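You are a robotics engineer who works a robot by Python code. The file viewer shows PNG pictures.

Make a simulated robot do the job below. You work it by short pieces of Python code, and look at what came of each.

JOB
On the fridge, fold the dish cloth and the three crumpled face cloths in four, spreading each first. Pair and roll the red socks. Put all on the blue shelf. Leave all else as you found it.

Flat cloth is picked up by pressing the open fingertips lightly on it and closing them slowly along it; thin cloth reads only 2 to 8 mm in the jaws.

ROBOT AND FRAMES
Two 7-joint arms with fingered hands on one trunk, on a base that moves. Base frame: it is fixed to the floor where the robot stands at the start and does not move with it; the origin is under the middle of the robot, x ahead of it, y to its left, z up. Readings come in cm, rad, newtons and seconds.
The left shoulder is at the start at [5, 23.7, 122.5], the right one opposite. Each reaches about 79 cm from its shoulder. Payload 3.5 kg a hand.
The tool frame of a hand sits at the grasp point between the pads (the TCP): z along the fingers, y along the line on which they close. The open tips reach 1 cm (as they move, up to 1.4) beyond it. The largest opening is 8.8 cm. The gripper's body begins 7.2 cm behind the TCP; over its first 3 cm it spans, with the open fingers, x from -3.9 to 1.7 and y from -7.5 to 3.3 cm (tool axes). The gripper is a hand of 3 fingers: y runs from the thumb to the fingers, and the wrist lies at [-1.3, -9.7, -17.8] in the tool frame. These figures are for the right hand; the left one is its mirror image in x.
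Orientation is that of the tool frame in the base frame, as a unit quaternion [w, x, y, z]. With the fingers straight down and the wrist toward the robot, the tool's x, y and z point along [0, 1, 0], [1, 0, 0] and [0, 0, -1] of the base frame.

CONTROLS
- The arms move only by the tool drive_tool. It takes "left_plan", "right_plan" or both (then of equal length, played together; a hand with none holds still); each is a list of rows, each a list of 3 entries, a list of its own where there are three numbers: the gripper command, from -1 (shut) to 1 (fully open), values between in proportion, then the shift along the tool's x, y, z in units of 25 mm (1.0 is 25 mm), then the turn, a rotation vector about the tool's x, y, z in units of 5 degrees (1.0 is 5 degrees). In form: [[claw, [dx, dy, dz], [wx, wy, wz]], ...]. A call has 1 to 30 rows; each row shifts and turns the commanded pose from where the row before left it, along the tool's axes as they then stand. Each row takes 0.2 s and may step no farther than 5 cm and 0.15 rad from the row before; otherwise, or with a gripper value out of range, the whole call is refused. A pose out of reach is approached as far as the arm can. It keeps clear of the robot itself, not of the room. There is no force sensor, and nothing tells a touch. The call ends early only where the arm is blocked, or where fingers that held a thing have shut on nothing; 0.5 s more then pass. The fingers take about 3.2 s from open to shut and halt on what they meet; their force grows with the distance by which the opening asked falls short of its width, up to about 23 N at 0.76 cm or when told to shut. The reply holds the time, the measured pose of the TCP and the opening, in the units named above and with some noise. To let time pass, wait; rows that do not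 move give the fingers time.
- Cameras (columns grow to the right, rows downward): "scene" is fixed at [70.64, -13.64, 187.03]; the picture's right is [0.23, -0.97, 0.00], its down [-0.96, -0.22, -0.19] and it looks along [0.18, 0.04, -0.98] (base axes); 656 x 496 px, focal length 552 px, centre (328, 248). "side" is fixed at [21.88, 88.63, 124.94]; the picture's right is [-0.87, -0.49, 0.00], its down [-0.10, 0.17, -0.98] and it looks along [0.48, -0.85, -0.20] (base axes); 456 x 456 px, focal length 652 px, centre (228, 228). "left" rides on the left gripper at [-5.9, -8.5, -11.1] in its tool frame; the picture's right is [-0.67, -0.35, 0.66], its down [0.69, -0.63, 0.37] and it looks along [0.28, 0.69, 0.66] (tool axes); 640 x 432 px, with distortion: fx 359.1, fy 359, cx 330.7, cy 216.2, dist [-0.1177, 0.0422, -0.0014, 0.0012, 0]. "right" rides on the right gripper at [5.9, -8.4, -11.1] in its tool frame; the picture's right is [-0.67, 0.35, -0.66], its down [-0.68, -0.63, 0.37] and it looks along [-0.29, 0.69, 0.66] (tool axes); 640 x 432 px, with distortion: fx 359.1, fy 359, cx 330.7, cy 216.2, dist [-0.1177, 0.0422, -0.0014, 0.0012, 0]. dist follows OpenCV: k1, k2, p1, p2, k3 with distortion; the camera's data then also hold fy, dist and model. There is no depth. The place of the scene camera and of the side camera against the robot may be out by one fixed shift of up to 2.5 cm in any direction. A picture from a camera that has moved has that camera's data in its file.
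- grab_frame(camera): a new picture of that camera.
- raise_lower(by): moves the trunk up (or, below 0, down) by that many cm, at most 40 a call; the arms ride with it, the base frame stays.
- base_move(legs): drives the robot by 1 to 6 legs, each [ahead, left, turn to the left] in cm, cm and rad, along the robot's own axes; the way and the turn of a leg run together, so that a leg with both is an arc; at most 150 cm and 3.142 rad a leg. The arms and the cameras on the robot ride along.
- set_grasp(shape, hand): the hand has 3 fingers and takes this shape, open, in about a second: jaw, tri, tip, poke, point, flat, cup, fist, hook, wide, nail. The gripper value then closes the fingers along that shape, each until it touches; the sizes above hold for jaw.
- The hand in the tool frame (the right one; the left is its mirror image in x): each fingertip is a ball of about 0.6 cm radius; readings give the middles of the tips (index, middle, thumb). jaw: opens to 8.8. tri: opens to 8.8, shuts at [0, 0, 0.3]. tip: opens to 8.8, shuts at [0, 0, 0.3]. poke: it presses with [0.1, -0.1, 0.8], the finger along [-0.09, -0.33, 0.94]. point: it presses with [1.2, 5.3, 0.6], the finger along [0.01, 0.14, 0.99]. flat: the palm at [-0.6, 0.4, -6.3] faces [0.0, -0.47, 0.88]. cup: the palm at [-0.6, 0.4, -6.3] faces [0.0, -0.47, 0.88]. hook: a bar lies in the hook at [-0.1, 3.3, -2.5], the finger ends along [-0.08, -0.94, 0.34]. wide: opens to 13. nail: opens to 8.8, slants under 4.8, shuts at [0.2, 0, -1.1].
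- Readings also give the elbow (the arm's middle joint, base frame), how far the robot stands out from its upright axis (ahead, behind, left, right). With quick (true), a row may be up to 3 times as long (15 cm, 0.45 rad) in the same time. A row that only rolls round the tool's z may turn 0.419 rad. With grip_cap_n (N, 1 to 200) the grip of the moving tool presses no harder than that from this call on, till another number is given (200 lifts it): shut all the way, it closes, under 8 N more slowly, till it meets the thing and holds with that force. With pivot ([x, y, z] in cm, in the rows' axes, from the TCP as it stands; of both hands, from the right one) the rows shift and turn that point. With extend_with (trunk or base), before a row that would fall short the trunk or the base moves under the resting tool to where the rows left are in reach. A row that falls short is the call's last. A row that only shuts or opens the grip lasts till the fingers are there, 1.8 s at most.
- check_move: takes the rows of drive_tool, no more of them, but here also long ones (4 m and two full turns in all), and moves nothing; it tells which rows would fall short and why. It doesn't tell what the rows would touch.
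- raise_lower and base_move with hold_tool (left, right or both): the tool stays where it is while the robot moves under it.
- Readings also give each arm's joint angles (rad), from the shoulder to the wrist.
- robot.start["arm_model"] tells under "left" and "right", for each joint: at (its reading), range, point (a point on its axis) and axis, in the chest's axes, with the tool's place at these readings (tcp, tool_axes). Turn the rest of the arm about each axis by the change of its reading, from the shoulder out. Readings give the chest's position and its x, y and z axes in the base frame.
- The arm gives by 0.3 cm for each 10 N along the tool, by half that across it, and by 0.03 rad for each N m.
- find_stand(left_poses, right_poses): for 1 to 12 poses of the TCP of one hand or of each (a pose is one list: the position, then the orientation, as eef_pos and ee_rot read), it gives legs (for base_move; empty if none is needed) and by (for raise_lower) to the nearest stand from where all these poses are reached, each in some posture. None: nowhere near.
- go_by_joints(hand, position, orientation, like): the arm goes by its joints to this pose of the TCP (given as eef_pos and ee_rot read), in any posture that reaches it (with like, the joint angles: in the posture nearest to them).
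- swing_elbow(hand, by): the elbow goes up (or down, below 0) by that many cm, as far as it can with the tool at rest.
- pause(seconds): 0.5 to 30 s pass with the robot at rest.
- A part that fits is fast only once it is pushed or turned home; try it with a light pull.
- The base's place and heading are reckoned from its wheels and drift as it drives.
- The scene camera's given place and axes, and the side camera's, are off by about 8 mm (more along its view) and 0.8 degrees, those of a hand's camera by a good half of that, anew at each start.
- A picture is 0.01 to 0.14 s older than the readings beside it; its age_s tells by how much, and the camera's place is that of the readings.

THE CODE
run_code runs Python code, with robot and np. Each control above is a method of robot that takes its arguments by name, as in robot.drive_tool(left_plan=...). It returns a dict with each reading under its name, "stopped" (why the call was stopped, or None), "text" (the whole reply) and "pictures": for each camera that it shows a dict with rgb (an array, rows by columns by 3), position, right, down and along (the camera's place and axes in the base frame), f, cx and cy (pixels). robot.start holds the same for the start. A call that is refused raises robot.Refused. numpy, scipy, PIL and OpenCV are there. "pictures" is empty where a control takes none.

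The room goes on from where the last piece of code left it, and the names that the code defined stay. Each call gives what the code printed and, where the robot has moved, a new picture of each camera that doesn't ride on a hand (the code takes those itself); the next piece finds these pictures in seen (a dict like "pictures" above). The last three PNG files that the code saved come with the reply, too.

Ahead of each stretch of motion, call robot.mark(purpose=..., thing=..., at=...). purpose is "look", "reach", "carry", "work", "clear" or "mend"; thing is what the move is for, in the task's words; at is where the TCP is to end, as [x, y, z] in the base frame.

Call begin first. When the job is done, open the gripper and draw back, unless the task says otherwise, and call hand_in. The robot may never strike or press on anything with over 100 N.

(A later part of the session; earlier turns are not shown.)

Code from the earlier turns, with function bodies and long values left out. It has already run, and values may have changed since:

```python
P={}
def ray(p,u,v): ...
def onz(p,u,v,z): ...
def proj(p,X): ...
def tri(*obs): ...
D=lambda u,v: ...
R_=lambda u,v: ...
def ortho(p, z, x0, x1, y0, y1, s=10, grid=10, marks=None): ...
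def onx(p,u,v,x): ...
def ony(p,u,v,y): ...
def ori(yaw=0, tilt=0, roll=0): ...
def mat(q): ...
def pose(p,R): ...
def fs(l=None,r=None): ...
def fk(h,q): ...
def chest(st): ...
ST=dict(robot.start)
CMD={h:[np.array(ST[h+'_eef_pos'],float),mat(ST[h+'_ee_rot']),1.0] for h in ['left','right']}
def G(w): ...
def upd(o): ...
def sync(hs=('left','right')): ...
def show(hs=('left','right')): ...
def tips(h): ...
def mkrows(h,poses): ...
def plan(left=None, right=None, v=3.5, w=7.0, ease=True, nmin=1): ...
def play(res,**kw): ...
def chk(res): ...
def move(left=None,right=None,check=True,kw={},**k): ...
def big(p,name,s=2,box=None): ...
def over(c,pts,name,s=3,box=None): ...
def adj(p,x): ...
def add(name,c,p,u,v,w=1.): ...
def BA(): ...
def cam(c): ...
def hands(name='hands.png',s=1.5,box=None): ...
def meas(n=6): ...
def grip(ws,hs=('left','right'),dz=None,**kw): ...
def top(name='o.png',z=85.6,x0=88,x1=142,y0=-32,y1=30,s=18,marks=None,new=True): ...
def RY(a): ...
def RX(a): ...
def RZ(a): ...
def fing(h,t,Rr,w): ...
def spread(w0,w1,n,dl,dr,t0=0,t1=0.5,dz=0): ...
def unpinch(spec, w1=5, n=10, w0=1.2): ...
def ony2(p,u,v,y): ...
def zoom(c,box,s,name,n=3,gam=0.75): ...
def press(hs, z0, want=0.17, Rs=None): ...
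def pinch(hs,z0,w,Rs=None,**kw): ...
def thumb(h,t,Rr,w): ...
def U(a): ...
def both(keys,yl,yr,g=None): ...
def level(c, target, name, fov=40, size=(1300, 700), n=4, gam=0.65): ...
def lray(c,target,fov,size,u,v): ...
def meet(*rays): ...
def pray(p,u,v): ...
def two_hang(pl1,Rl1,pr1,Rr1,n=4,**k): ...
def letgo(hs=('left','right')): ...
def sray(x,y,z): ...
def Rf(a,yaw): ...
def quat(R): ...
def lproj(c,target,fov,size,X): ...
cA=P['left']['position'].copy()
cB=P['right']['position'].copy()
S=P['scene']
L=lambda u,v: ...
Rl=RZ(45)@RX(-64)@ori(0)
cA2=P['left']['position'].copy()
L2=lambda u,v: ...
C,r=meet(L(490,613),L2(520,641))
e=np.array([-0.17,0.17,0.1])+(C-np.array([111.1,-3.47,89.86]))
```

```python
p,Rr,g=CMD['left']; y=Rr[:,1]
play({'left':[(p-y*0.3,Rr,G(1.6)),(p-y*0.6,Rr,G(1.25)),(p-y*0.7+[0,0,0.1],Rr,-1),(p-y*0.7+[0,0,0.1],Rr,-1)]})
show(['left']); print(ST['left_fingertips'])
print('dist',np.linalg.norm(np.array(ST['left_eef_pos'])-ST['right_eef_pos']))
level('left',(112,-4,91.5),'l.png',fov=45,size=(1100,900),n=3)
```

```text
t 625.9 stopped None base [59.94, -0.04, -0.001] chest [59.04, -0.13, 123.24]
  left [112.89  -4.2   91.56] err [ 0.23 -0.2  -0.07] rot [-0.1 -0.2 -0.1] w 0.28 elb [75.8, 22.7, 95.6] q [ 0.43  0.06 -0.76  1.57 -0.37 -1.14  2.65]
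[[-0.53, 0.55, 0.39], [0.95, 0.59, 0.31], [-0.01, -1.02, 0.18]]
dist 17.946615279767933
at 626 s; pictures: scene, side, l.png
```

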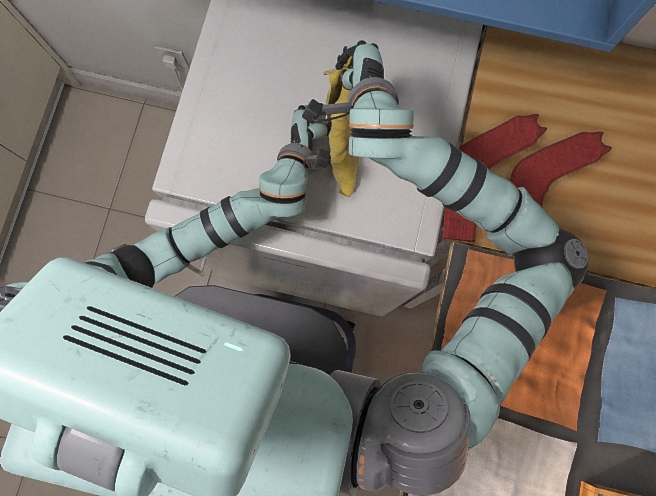

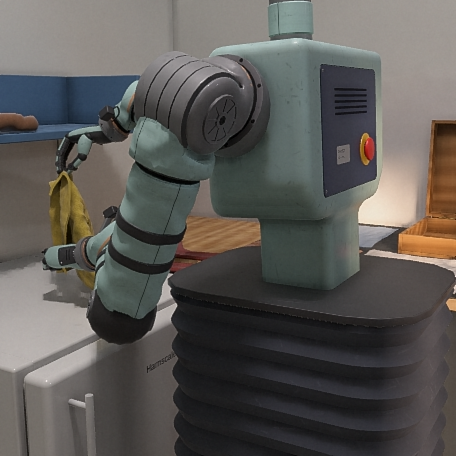

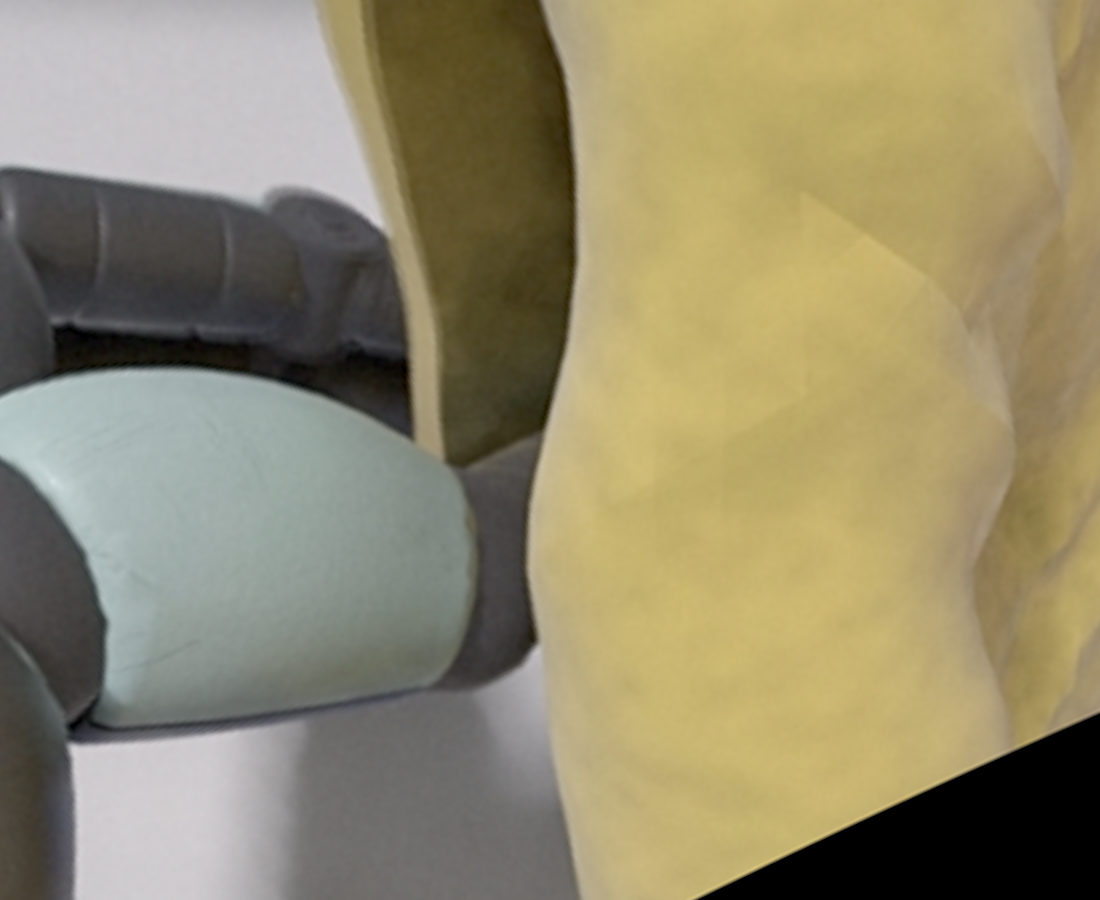

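```python
robot.mark(purpose='work',thing='yellow face cloth, spreading',at=[100.5,8.6,113])
res=two_hang((100.5,8.6,113.5),RX(-15)@ori(0,12),(100.5,-10,111.2),RX(25)@ori(0,12),n=6,v=2.0,w=4.5)
N=len(res['left'])
for h in res: res[h]=[(p+np.array([0,0,2.5*np.sin(np.pi*(i+1)/N)]),R_,g) for i,(p,R_,g) in enumerate(res[h])]
if chk(res): play(res)
show()
zoom('side',(0,120,230,340),4,'s.png',n=3)
zoom('scene',(200,50,450,260),4,'t.png',n=2)
hands('h.png',1.3)
```

```text
t 629.9 stopped None base [59.94, -0.04, -0.001] chest [59.02, -0.13, 123.21]
  left [100.6    8.34 113.27] err [ 0.1  -0.26 -0.23] rot [-0.  -0.3 -0.2] w 0.0 elb [87.3, 31.9, 105.7] q [ 0.83  0.44 -0.41  2.45  1.68 -2.83  2.39]
  right [100.55 -10.08 111.  ] err [ 0.05 -0.08 -0.2 ] rot [ 0.1 -0.1 -0.7] w 0.34 elb [84.7, -44.8, 115.7] q [ 0.93  1.   -0.71  2.52  1.23 -1.83  2.26]
at 631 s; pictures: scene, side, s.png, t.png, h.png
```

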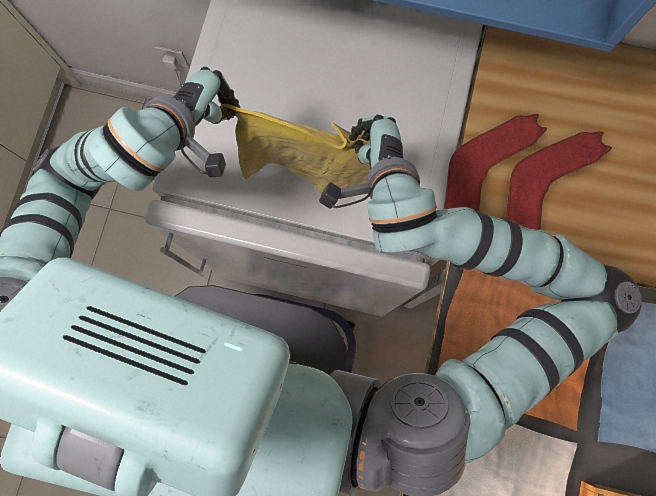

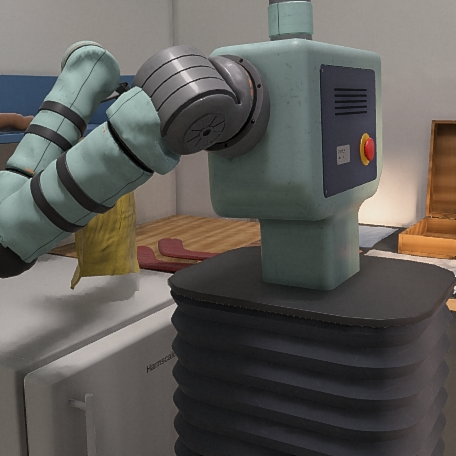

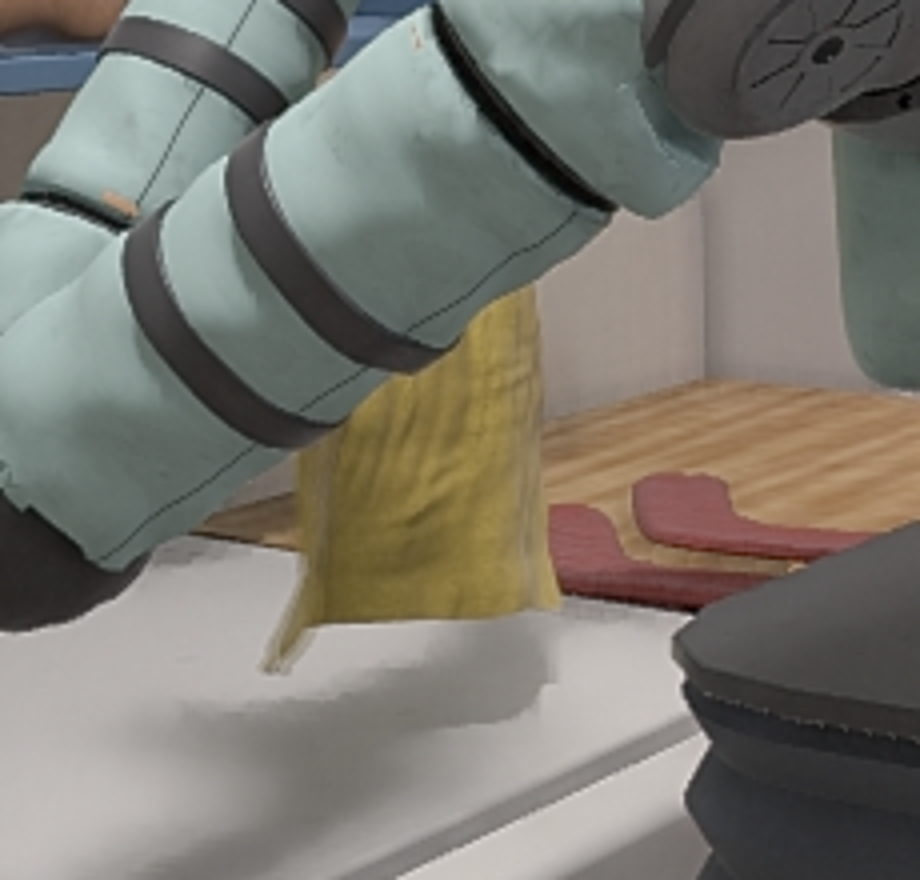

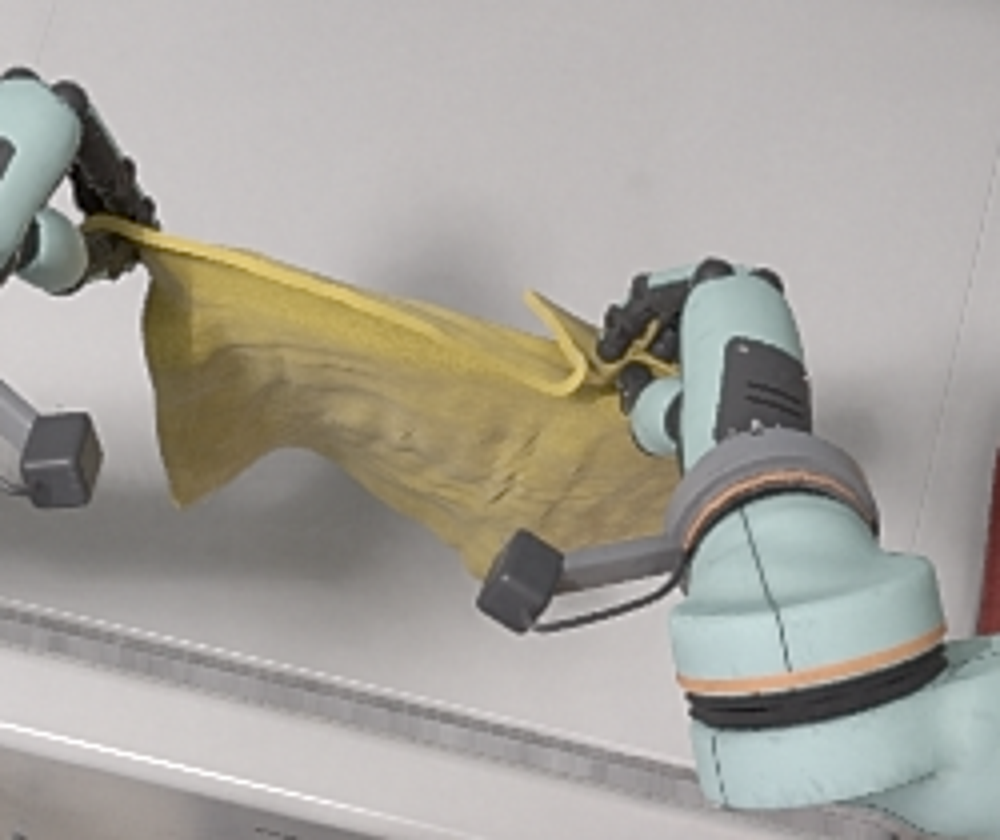

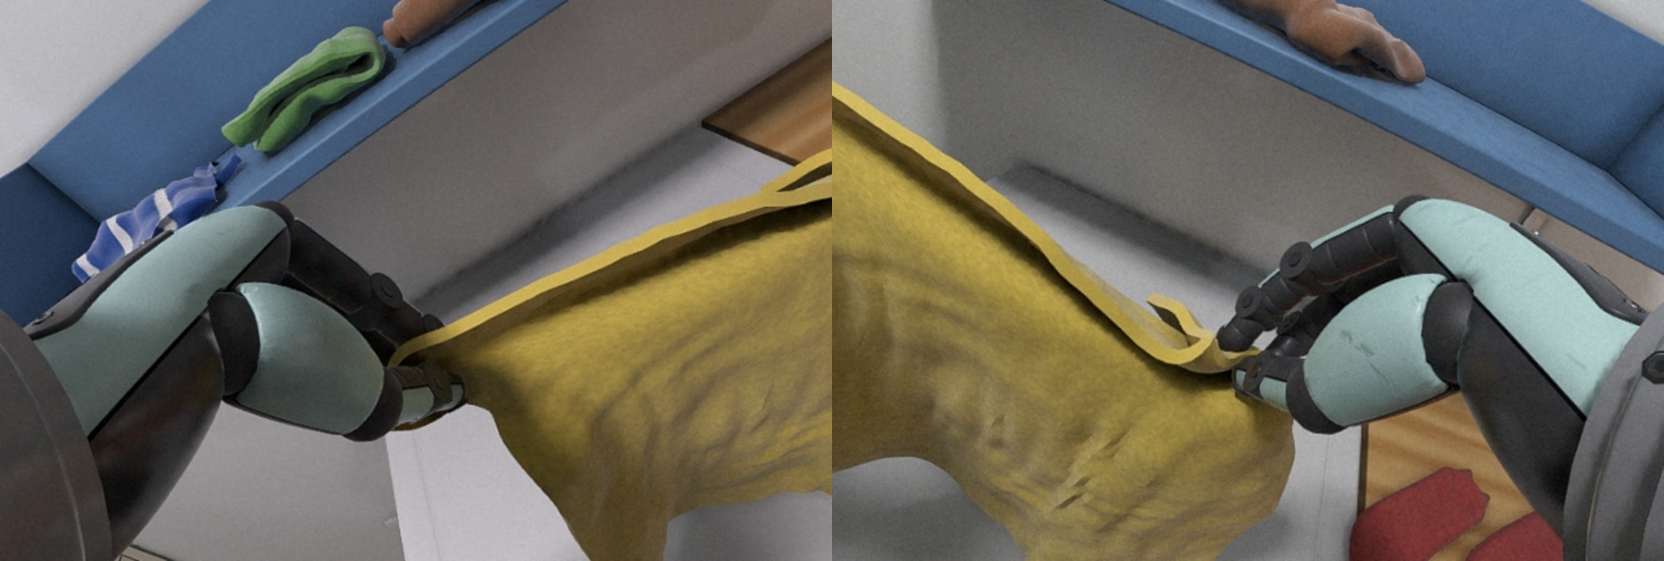

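```python
level('right',(100,-10,98),'r.png',fov=70,size=(1100,1000),n=4); cB=P['right']['position'].copy()
level('left',(100,-4,98),'l.png',fov=70,size=(1100,1000),n=4)
zoom('side',(55,180,165,310),8,'s.png',n=6)
for uv in [(140,271),(68,287),(135,200)]:
    c,d=pray(P['side'],*uv); print([ (c+d*(x-c[0])/d[0]).round(1).tolist() for x in (96,98,100,102)])
```

```text
[[96.0, -7.6, 91.4], [98.0, -10.2, 90.5], [100.0, -12.9, 89.6], [102.0, -15.5, 88.7]]
[[96.0, 12.0, 93.5], [98.0, 9.9, 92.6], [100.0, 7.8, 91.8], [102.0, 5.7, 90.9]]
[[96.0, -6.7, 105.3], [98.0, -9.3, 104.7], [100.0, -11.9, 104.2], [102.0, -14.6, 103.6]]
at 632 s; pictures: r.png, l.png, s.png
```

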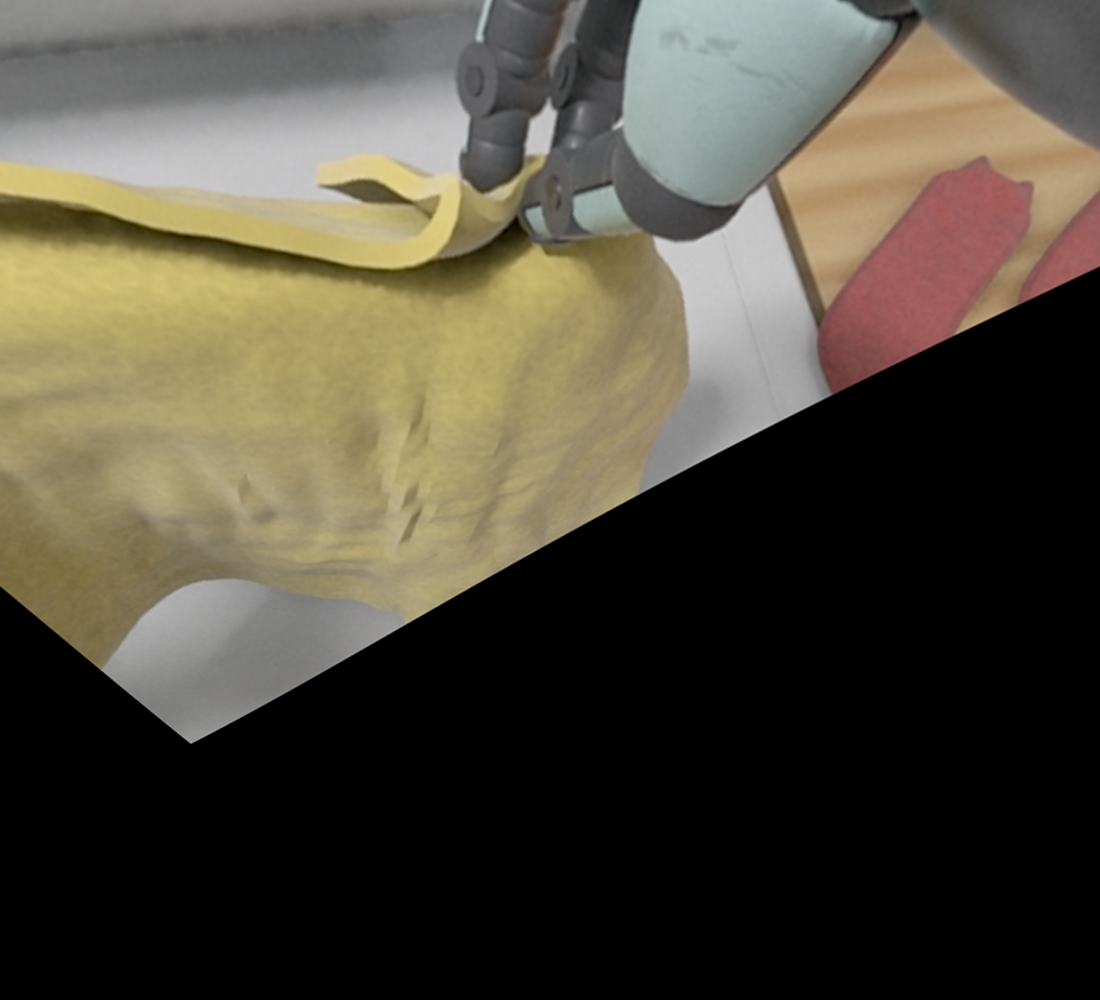

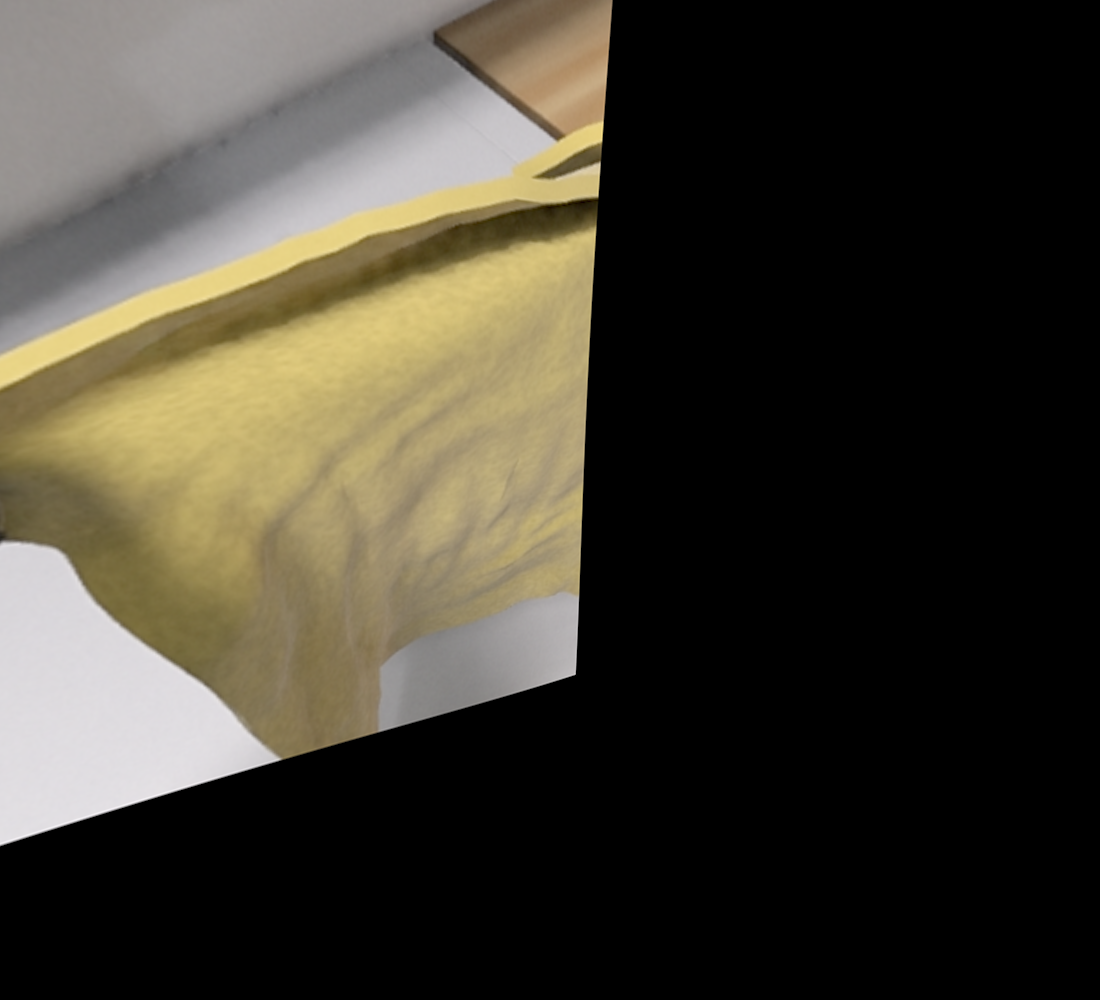

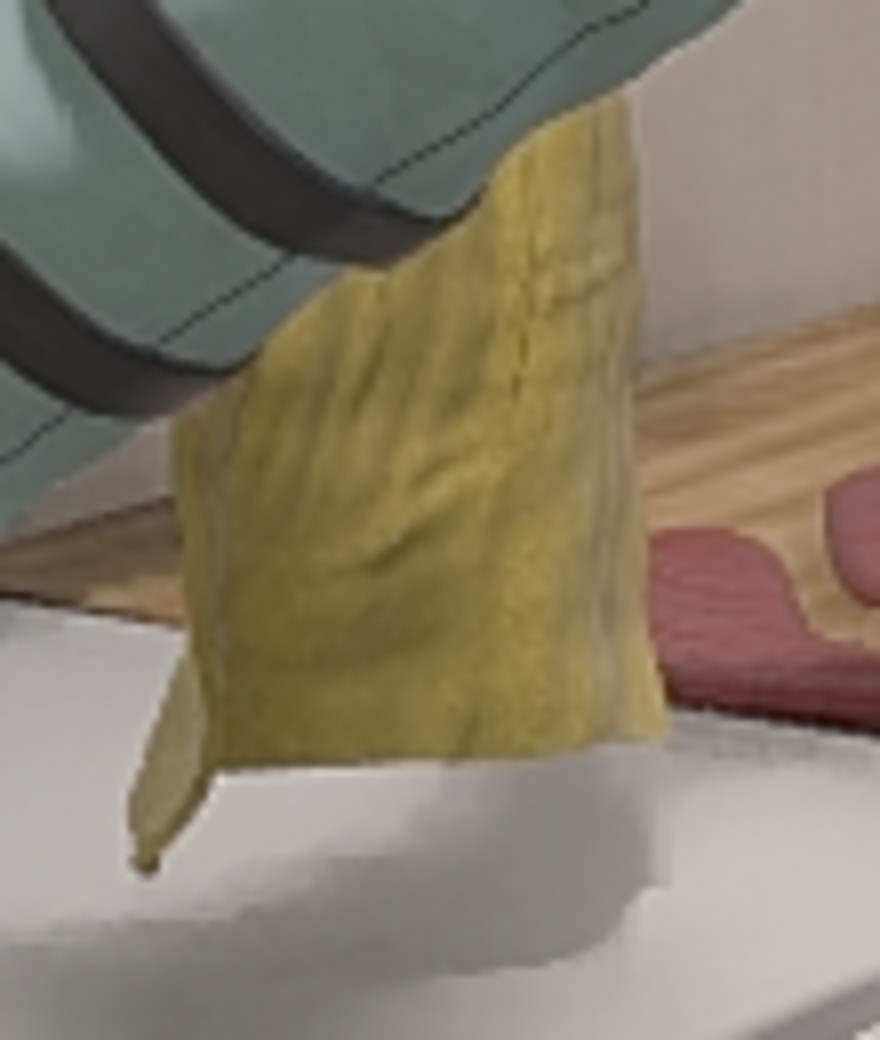

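```python
robot.mark(purpose='work',thing='yellow face cloth, spreading',at=[120,8.6,88])
path=[(100.2,108.5),(101.8,104.8),(106,99.7),(111,94.8),(116,90.8),(119.8,88.3)]
n=len(path)
kl=[((x,8.6,z),RX(-15+8*(i+1)/n)@ori(10*(i+1)/n,12-8*(i+1)/n)) for i,(x,z) in enumerate(path)]
kr=[((x-0.8*(i+1)/n,-10-0.3*(i+1)/n,z-0.6+1.2*(i+1)/n),RX(25-25*(i+1)/n)@ori(-38*((i+1)/n),12-6*(i+1)/n)) for i,(x,z) in enumerate(path)]
move(left=kl,right=kr,v=2.0,w=4)
show()
top('t.png',85.6,88,130,-25,25,18)
hands('h.png',1.3)
```

```text
t 636.3 stopped None base [59.93, -0.04, -0.001] chest [59.14, -0.03, 123.24]
  left [119.95   8.22  88.29] err [ 0.15 -0.38 -0.01] rot [-0.5 -0.1 -0.2] w 0.0 elb [87.7, 29.5, 105.3] q [ 0.87  0.38 -0.79  1.32  0.68 -1.41  1.54]
  right [118.93 -10.4   88.62] err [-0.07 -0.1  -0.28] rot [ 0.2  0.3 -0.3] w 0.26 elb [91.1, -26.5, 109.8] q [ 1.09  0.35 -1.1   1.19  0.93 -1.89  2.3 ]
at 636 s; pictures: scene, side, t.png, h.png
```

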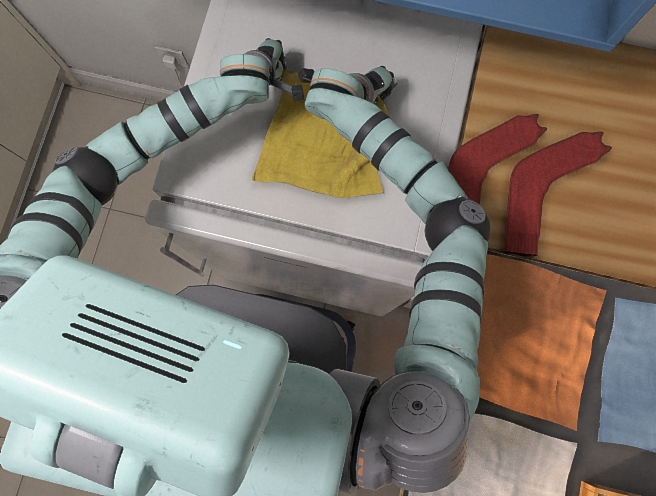

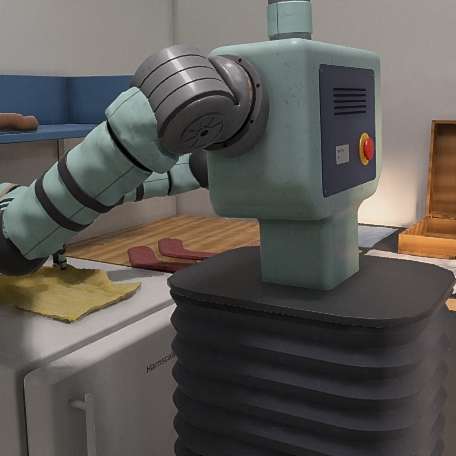

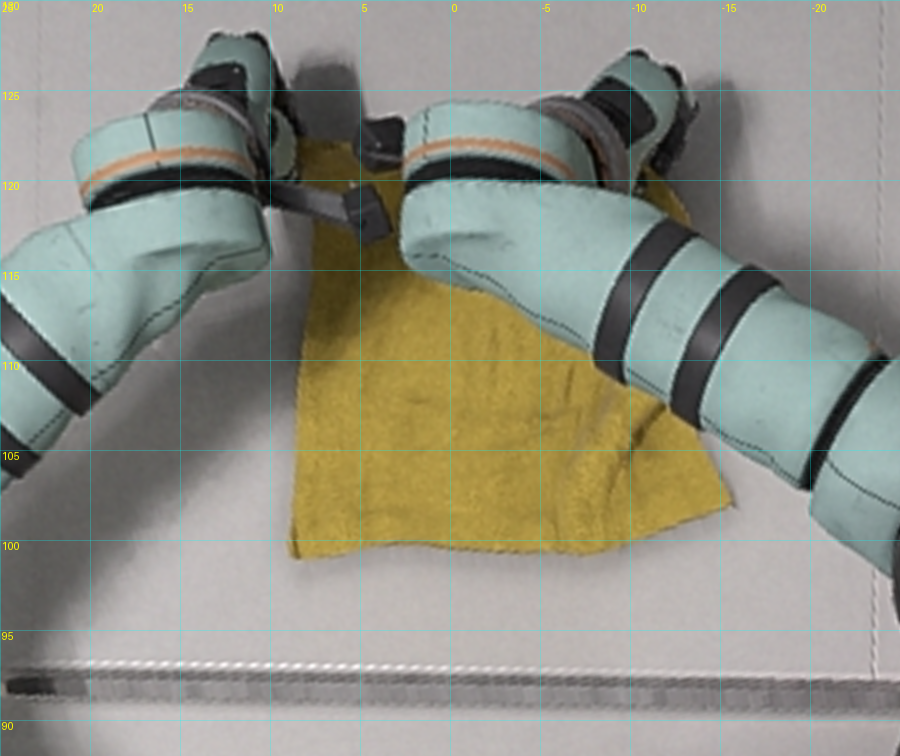

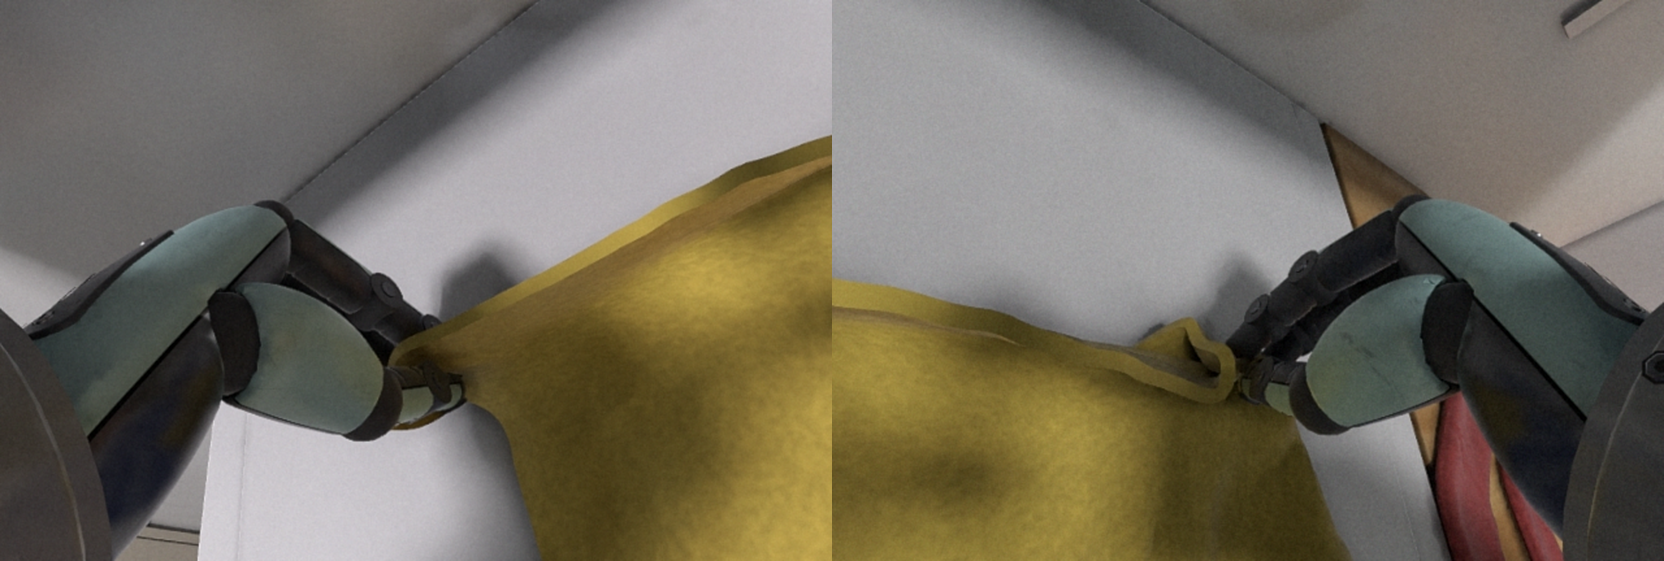

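```python
robot.mark(purpose='clear',thing='yellow face cloth',at=[121,13,92])
p,Rl,g=CMD['left']; t0=p+Rl@np.array([0,-0.7,0.15])
pr,Rr,gr=CMD['right']
kl=[thumb('left',t0+d,Rl,w) for d,w in [((0,-0.3,-0.3),0.2),((0,-0.3,-0.6),1.3),((0.1,-0.3,-0.8),2.0),((0.4,-0.2,-0.9),2.6),((1.1,0.2,-0.8),3.0),((1.9,0.8,-0.4),3.2),((2.4,1.6,0.6),3.2),((2.3,2.8,2.0),3.2)]]
kl[0]=(kl[0][0],Rl,-1)
play({'left':kl})
move(left=[((118,15,93),ori(0,3),G(3.8))],right=[((119.3,-10.7,90.3),ori(-38,22))],v=2,w=4)
show()
top('t.png',85.6,88,130,-25,25,18)
level('right',(121,-10,87),'r.png',fov=70,size=(1200,800),n=3)
level('left',(120,5,86),'l.png',fov=80,size=(1200,800),n=3)
```

```text
t 640.6 stopped None base [59.94, -0.04, -0.001] chest [59.12, 0.01, 123.26]
  left [118.23  14.84  92.89] err [ 0.23 -0.16 -0.11] rot [-0.2 -0.4 -0. ] w 3.72 elb [86.7, 36.1, 107.6] q [ 0.85  0.62 -0.76  1.57  0.87 -1.5   1.34]
  right [119.37 -11.02  90.05] err [ 0.07 -0.32 -0.25] rot [-0.2  0.1 -0.5] w 0.26 elb [90.6, -25.8, 108.9] q [ 1.07  0.32 -1.19  1.23  0.72 -2.02  2.46]
at 641 s; pictures: scene, side, t.png, r.png, l.png
```

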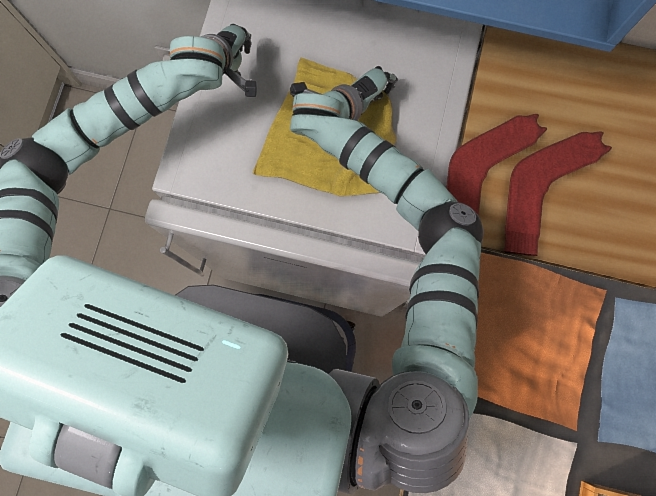

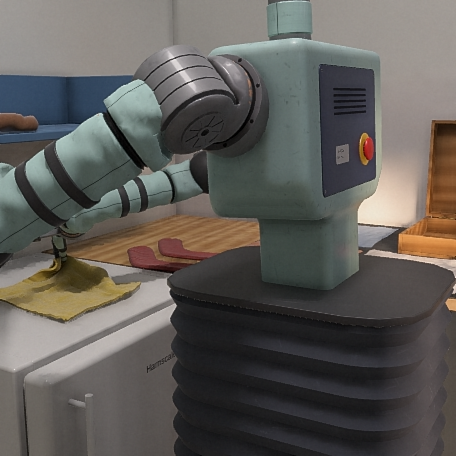

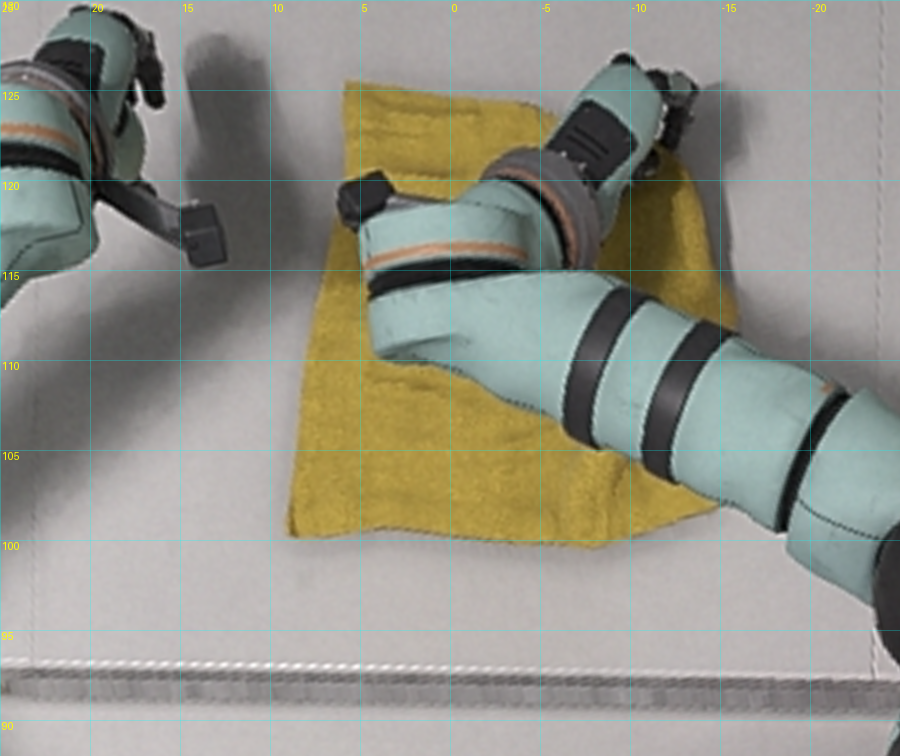

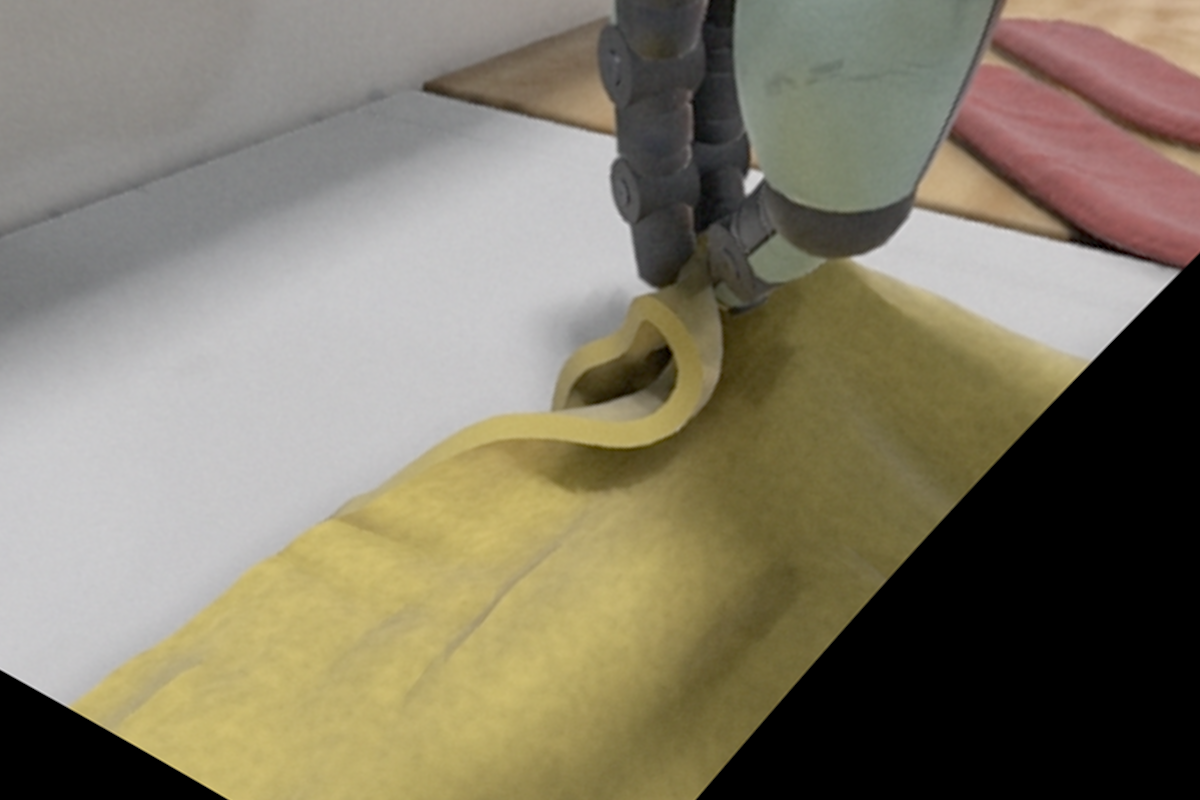

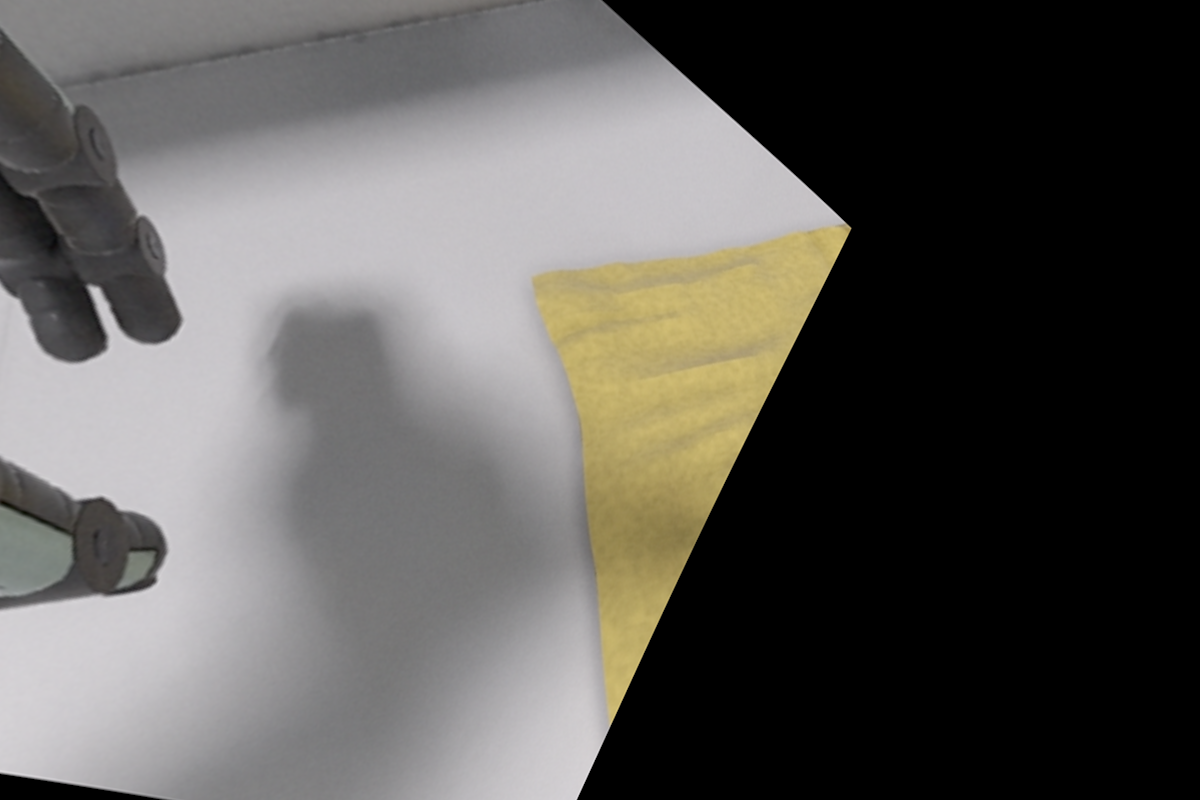

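```python
robot.mark(purpose='clear',thing='yellow face cloth',at=[116,-12,94])
p,Rr,g=CMD['right']; t0=p+Rr@np.array([0,-0.65,0.15])
ks=[thumb('right',t0+d,Rr,w) for d,w in [((0.3,-0.6,0.5),0.2),((0.5,-1.0,0.7),1.3),((0.6,-1.2,0.7),2.0),((0.7,-1.4,0.5),2.7),((0.8,-1.5,0.3),3.4),((0.8,-1.5,0.3),4.0)]]
ks[0]=(ks[0][0],Rr,-1)
if chk({'right':ks}): play({'right':ks})
show(['right'])
level('right',(121,-12,87),'r.png',fov=70,size=(1200,800),n=3)
```

```text
t 642.3 stopped None base [59.94, -0.04, -0.001] chest [59.13, -0.0, 123.25]
  right [121.62 -13.69  91.03] err [ 0.08 -0.37 -0.31] rot [-0.2  0.1 -0.5] w 3.68 elb [91.3, -27.3, 110.5] q [ 1.11  0.38 -1.21  1.21  0.73 -1.92  2.4 ]
at 642 s; pictures: scene, side, r.png
```

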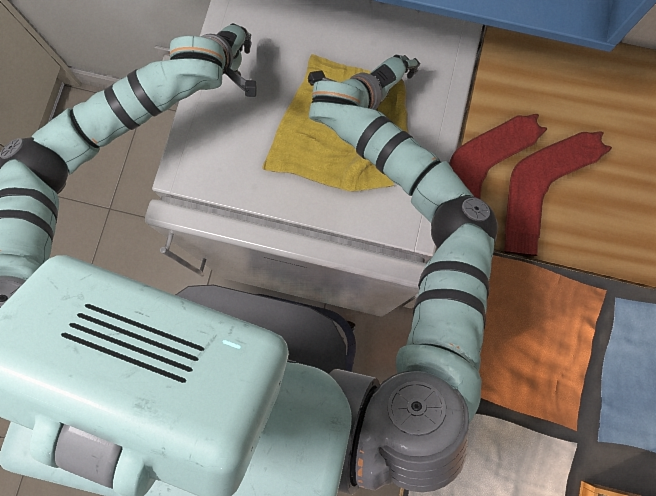

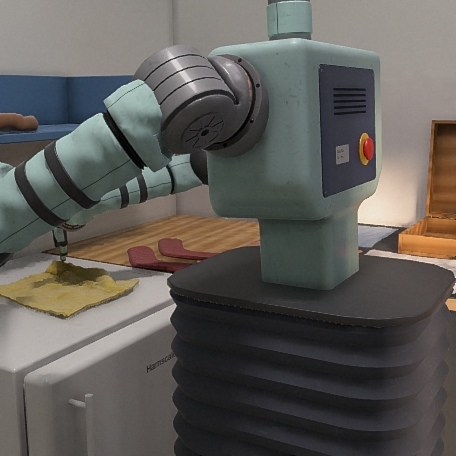

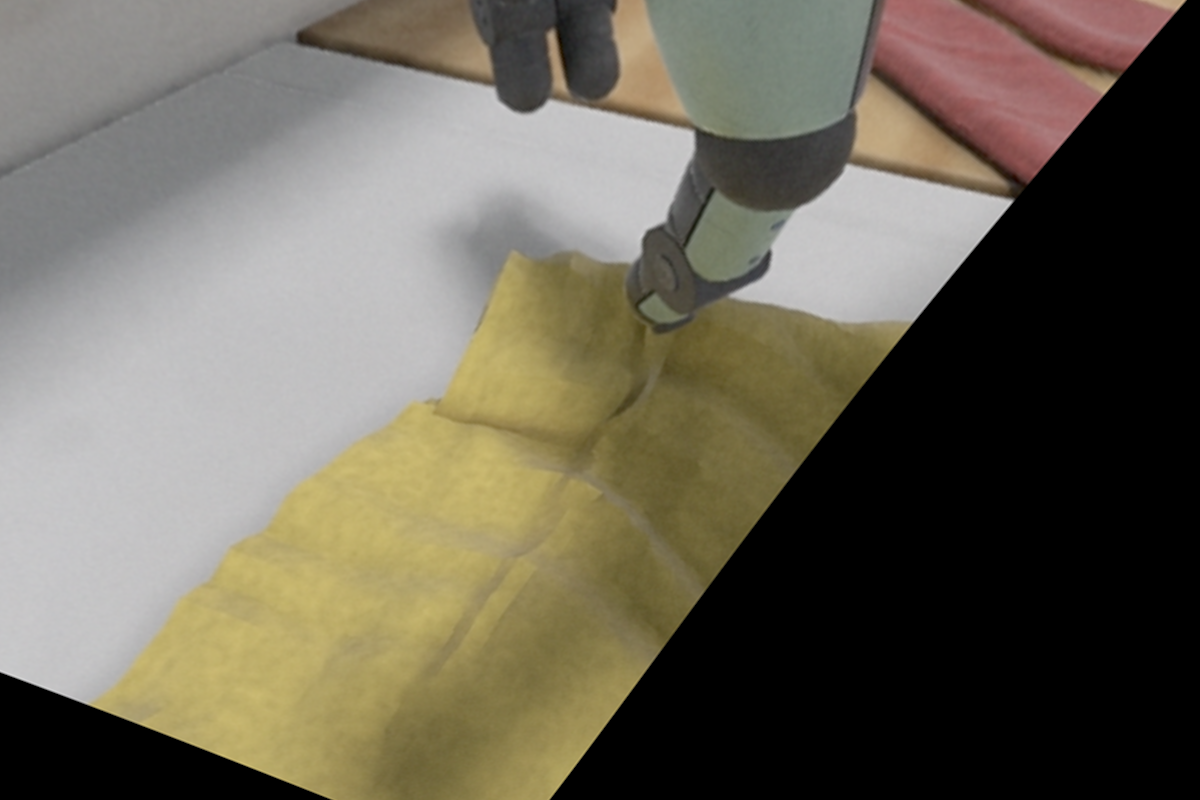

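```python
robot.mark(purpose='reach',thing='yellow face cloth, first fold',at=[113,-21,94])
move(right=[((119,-17,94),ori(-25,12),G(3.8)),((113,-22,94),ori(0,2),G(3.8))],left=[((116,13.5,93.5),ori(0,2)),((114,12,93),ori(0,2))],v=2.5)
show()
top('t.png',85.6,92,132,-28,16,22)
level('right',(121,-14,86),'r.png',fov=70,size=(1200,800),n=3)
zoom('side',(0,230,150,330),8,'s.png',n=4)
```

```text
t 645.1 stopped None base [59.94, -0.04, -0.001] chest [59.11, -0.1, 123.17]
  left [114.23  11.9   92.87] err [ 0.23 -0.1  -0.13] rot [-0.4 -0.3 -0. ] w 3.72 elb [85.9, 35.6, 106.0] q [ 0.8   0.59 -0.77  1.72  0.89 -1.66  1.48]
  right [113.   -22.25  93.75] err [ 0.   -0.25 -0.25] rot [ 0.  -0.3 -0.5] w 3.76 elb [84.6, -45.3, 117.1] q [ 1.01  1.06 -1.16  1.85  1.01 -1.27  1.58]
at 645 s; pictures: scene, side, t.png, r.png, s.png
```

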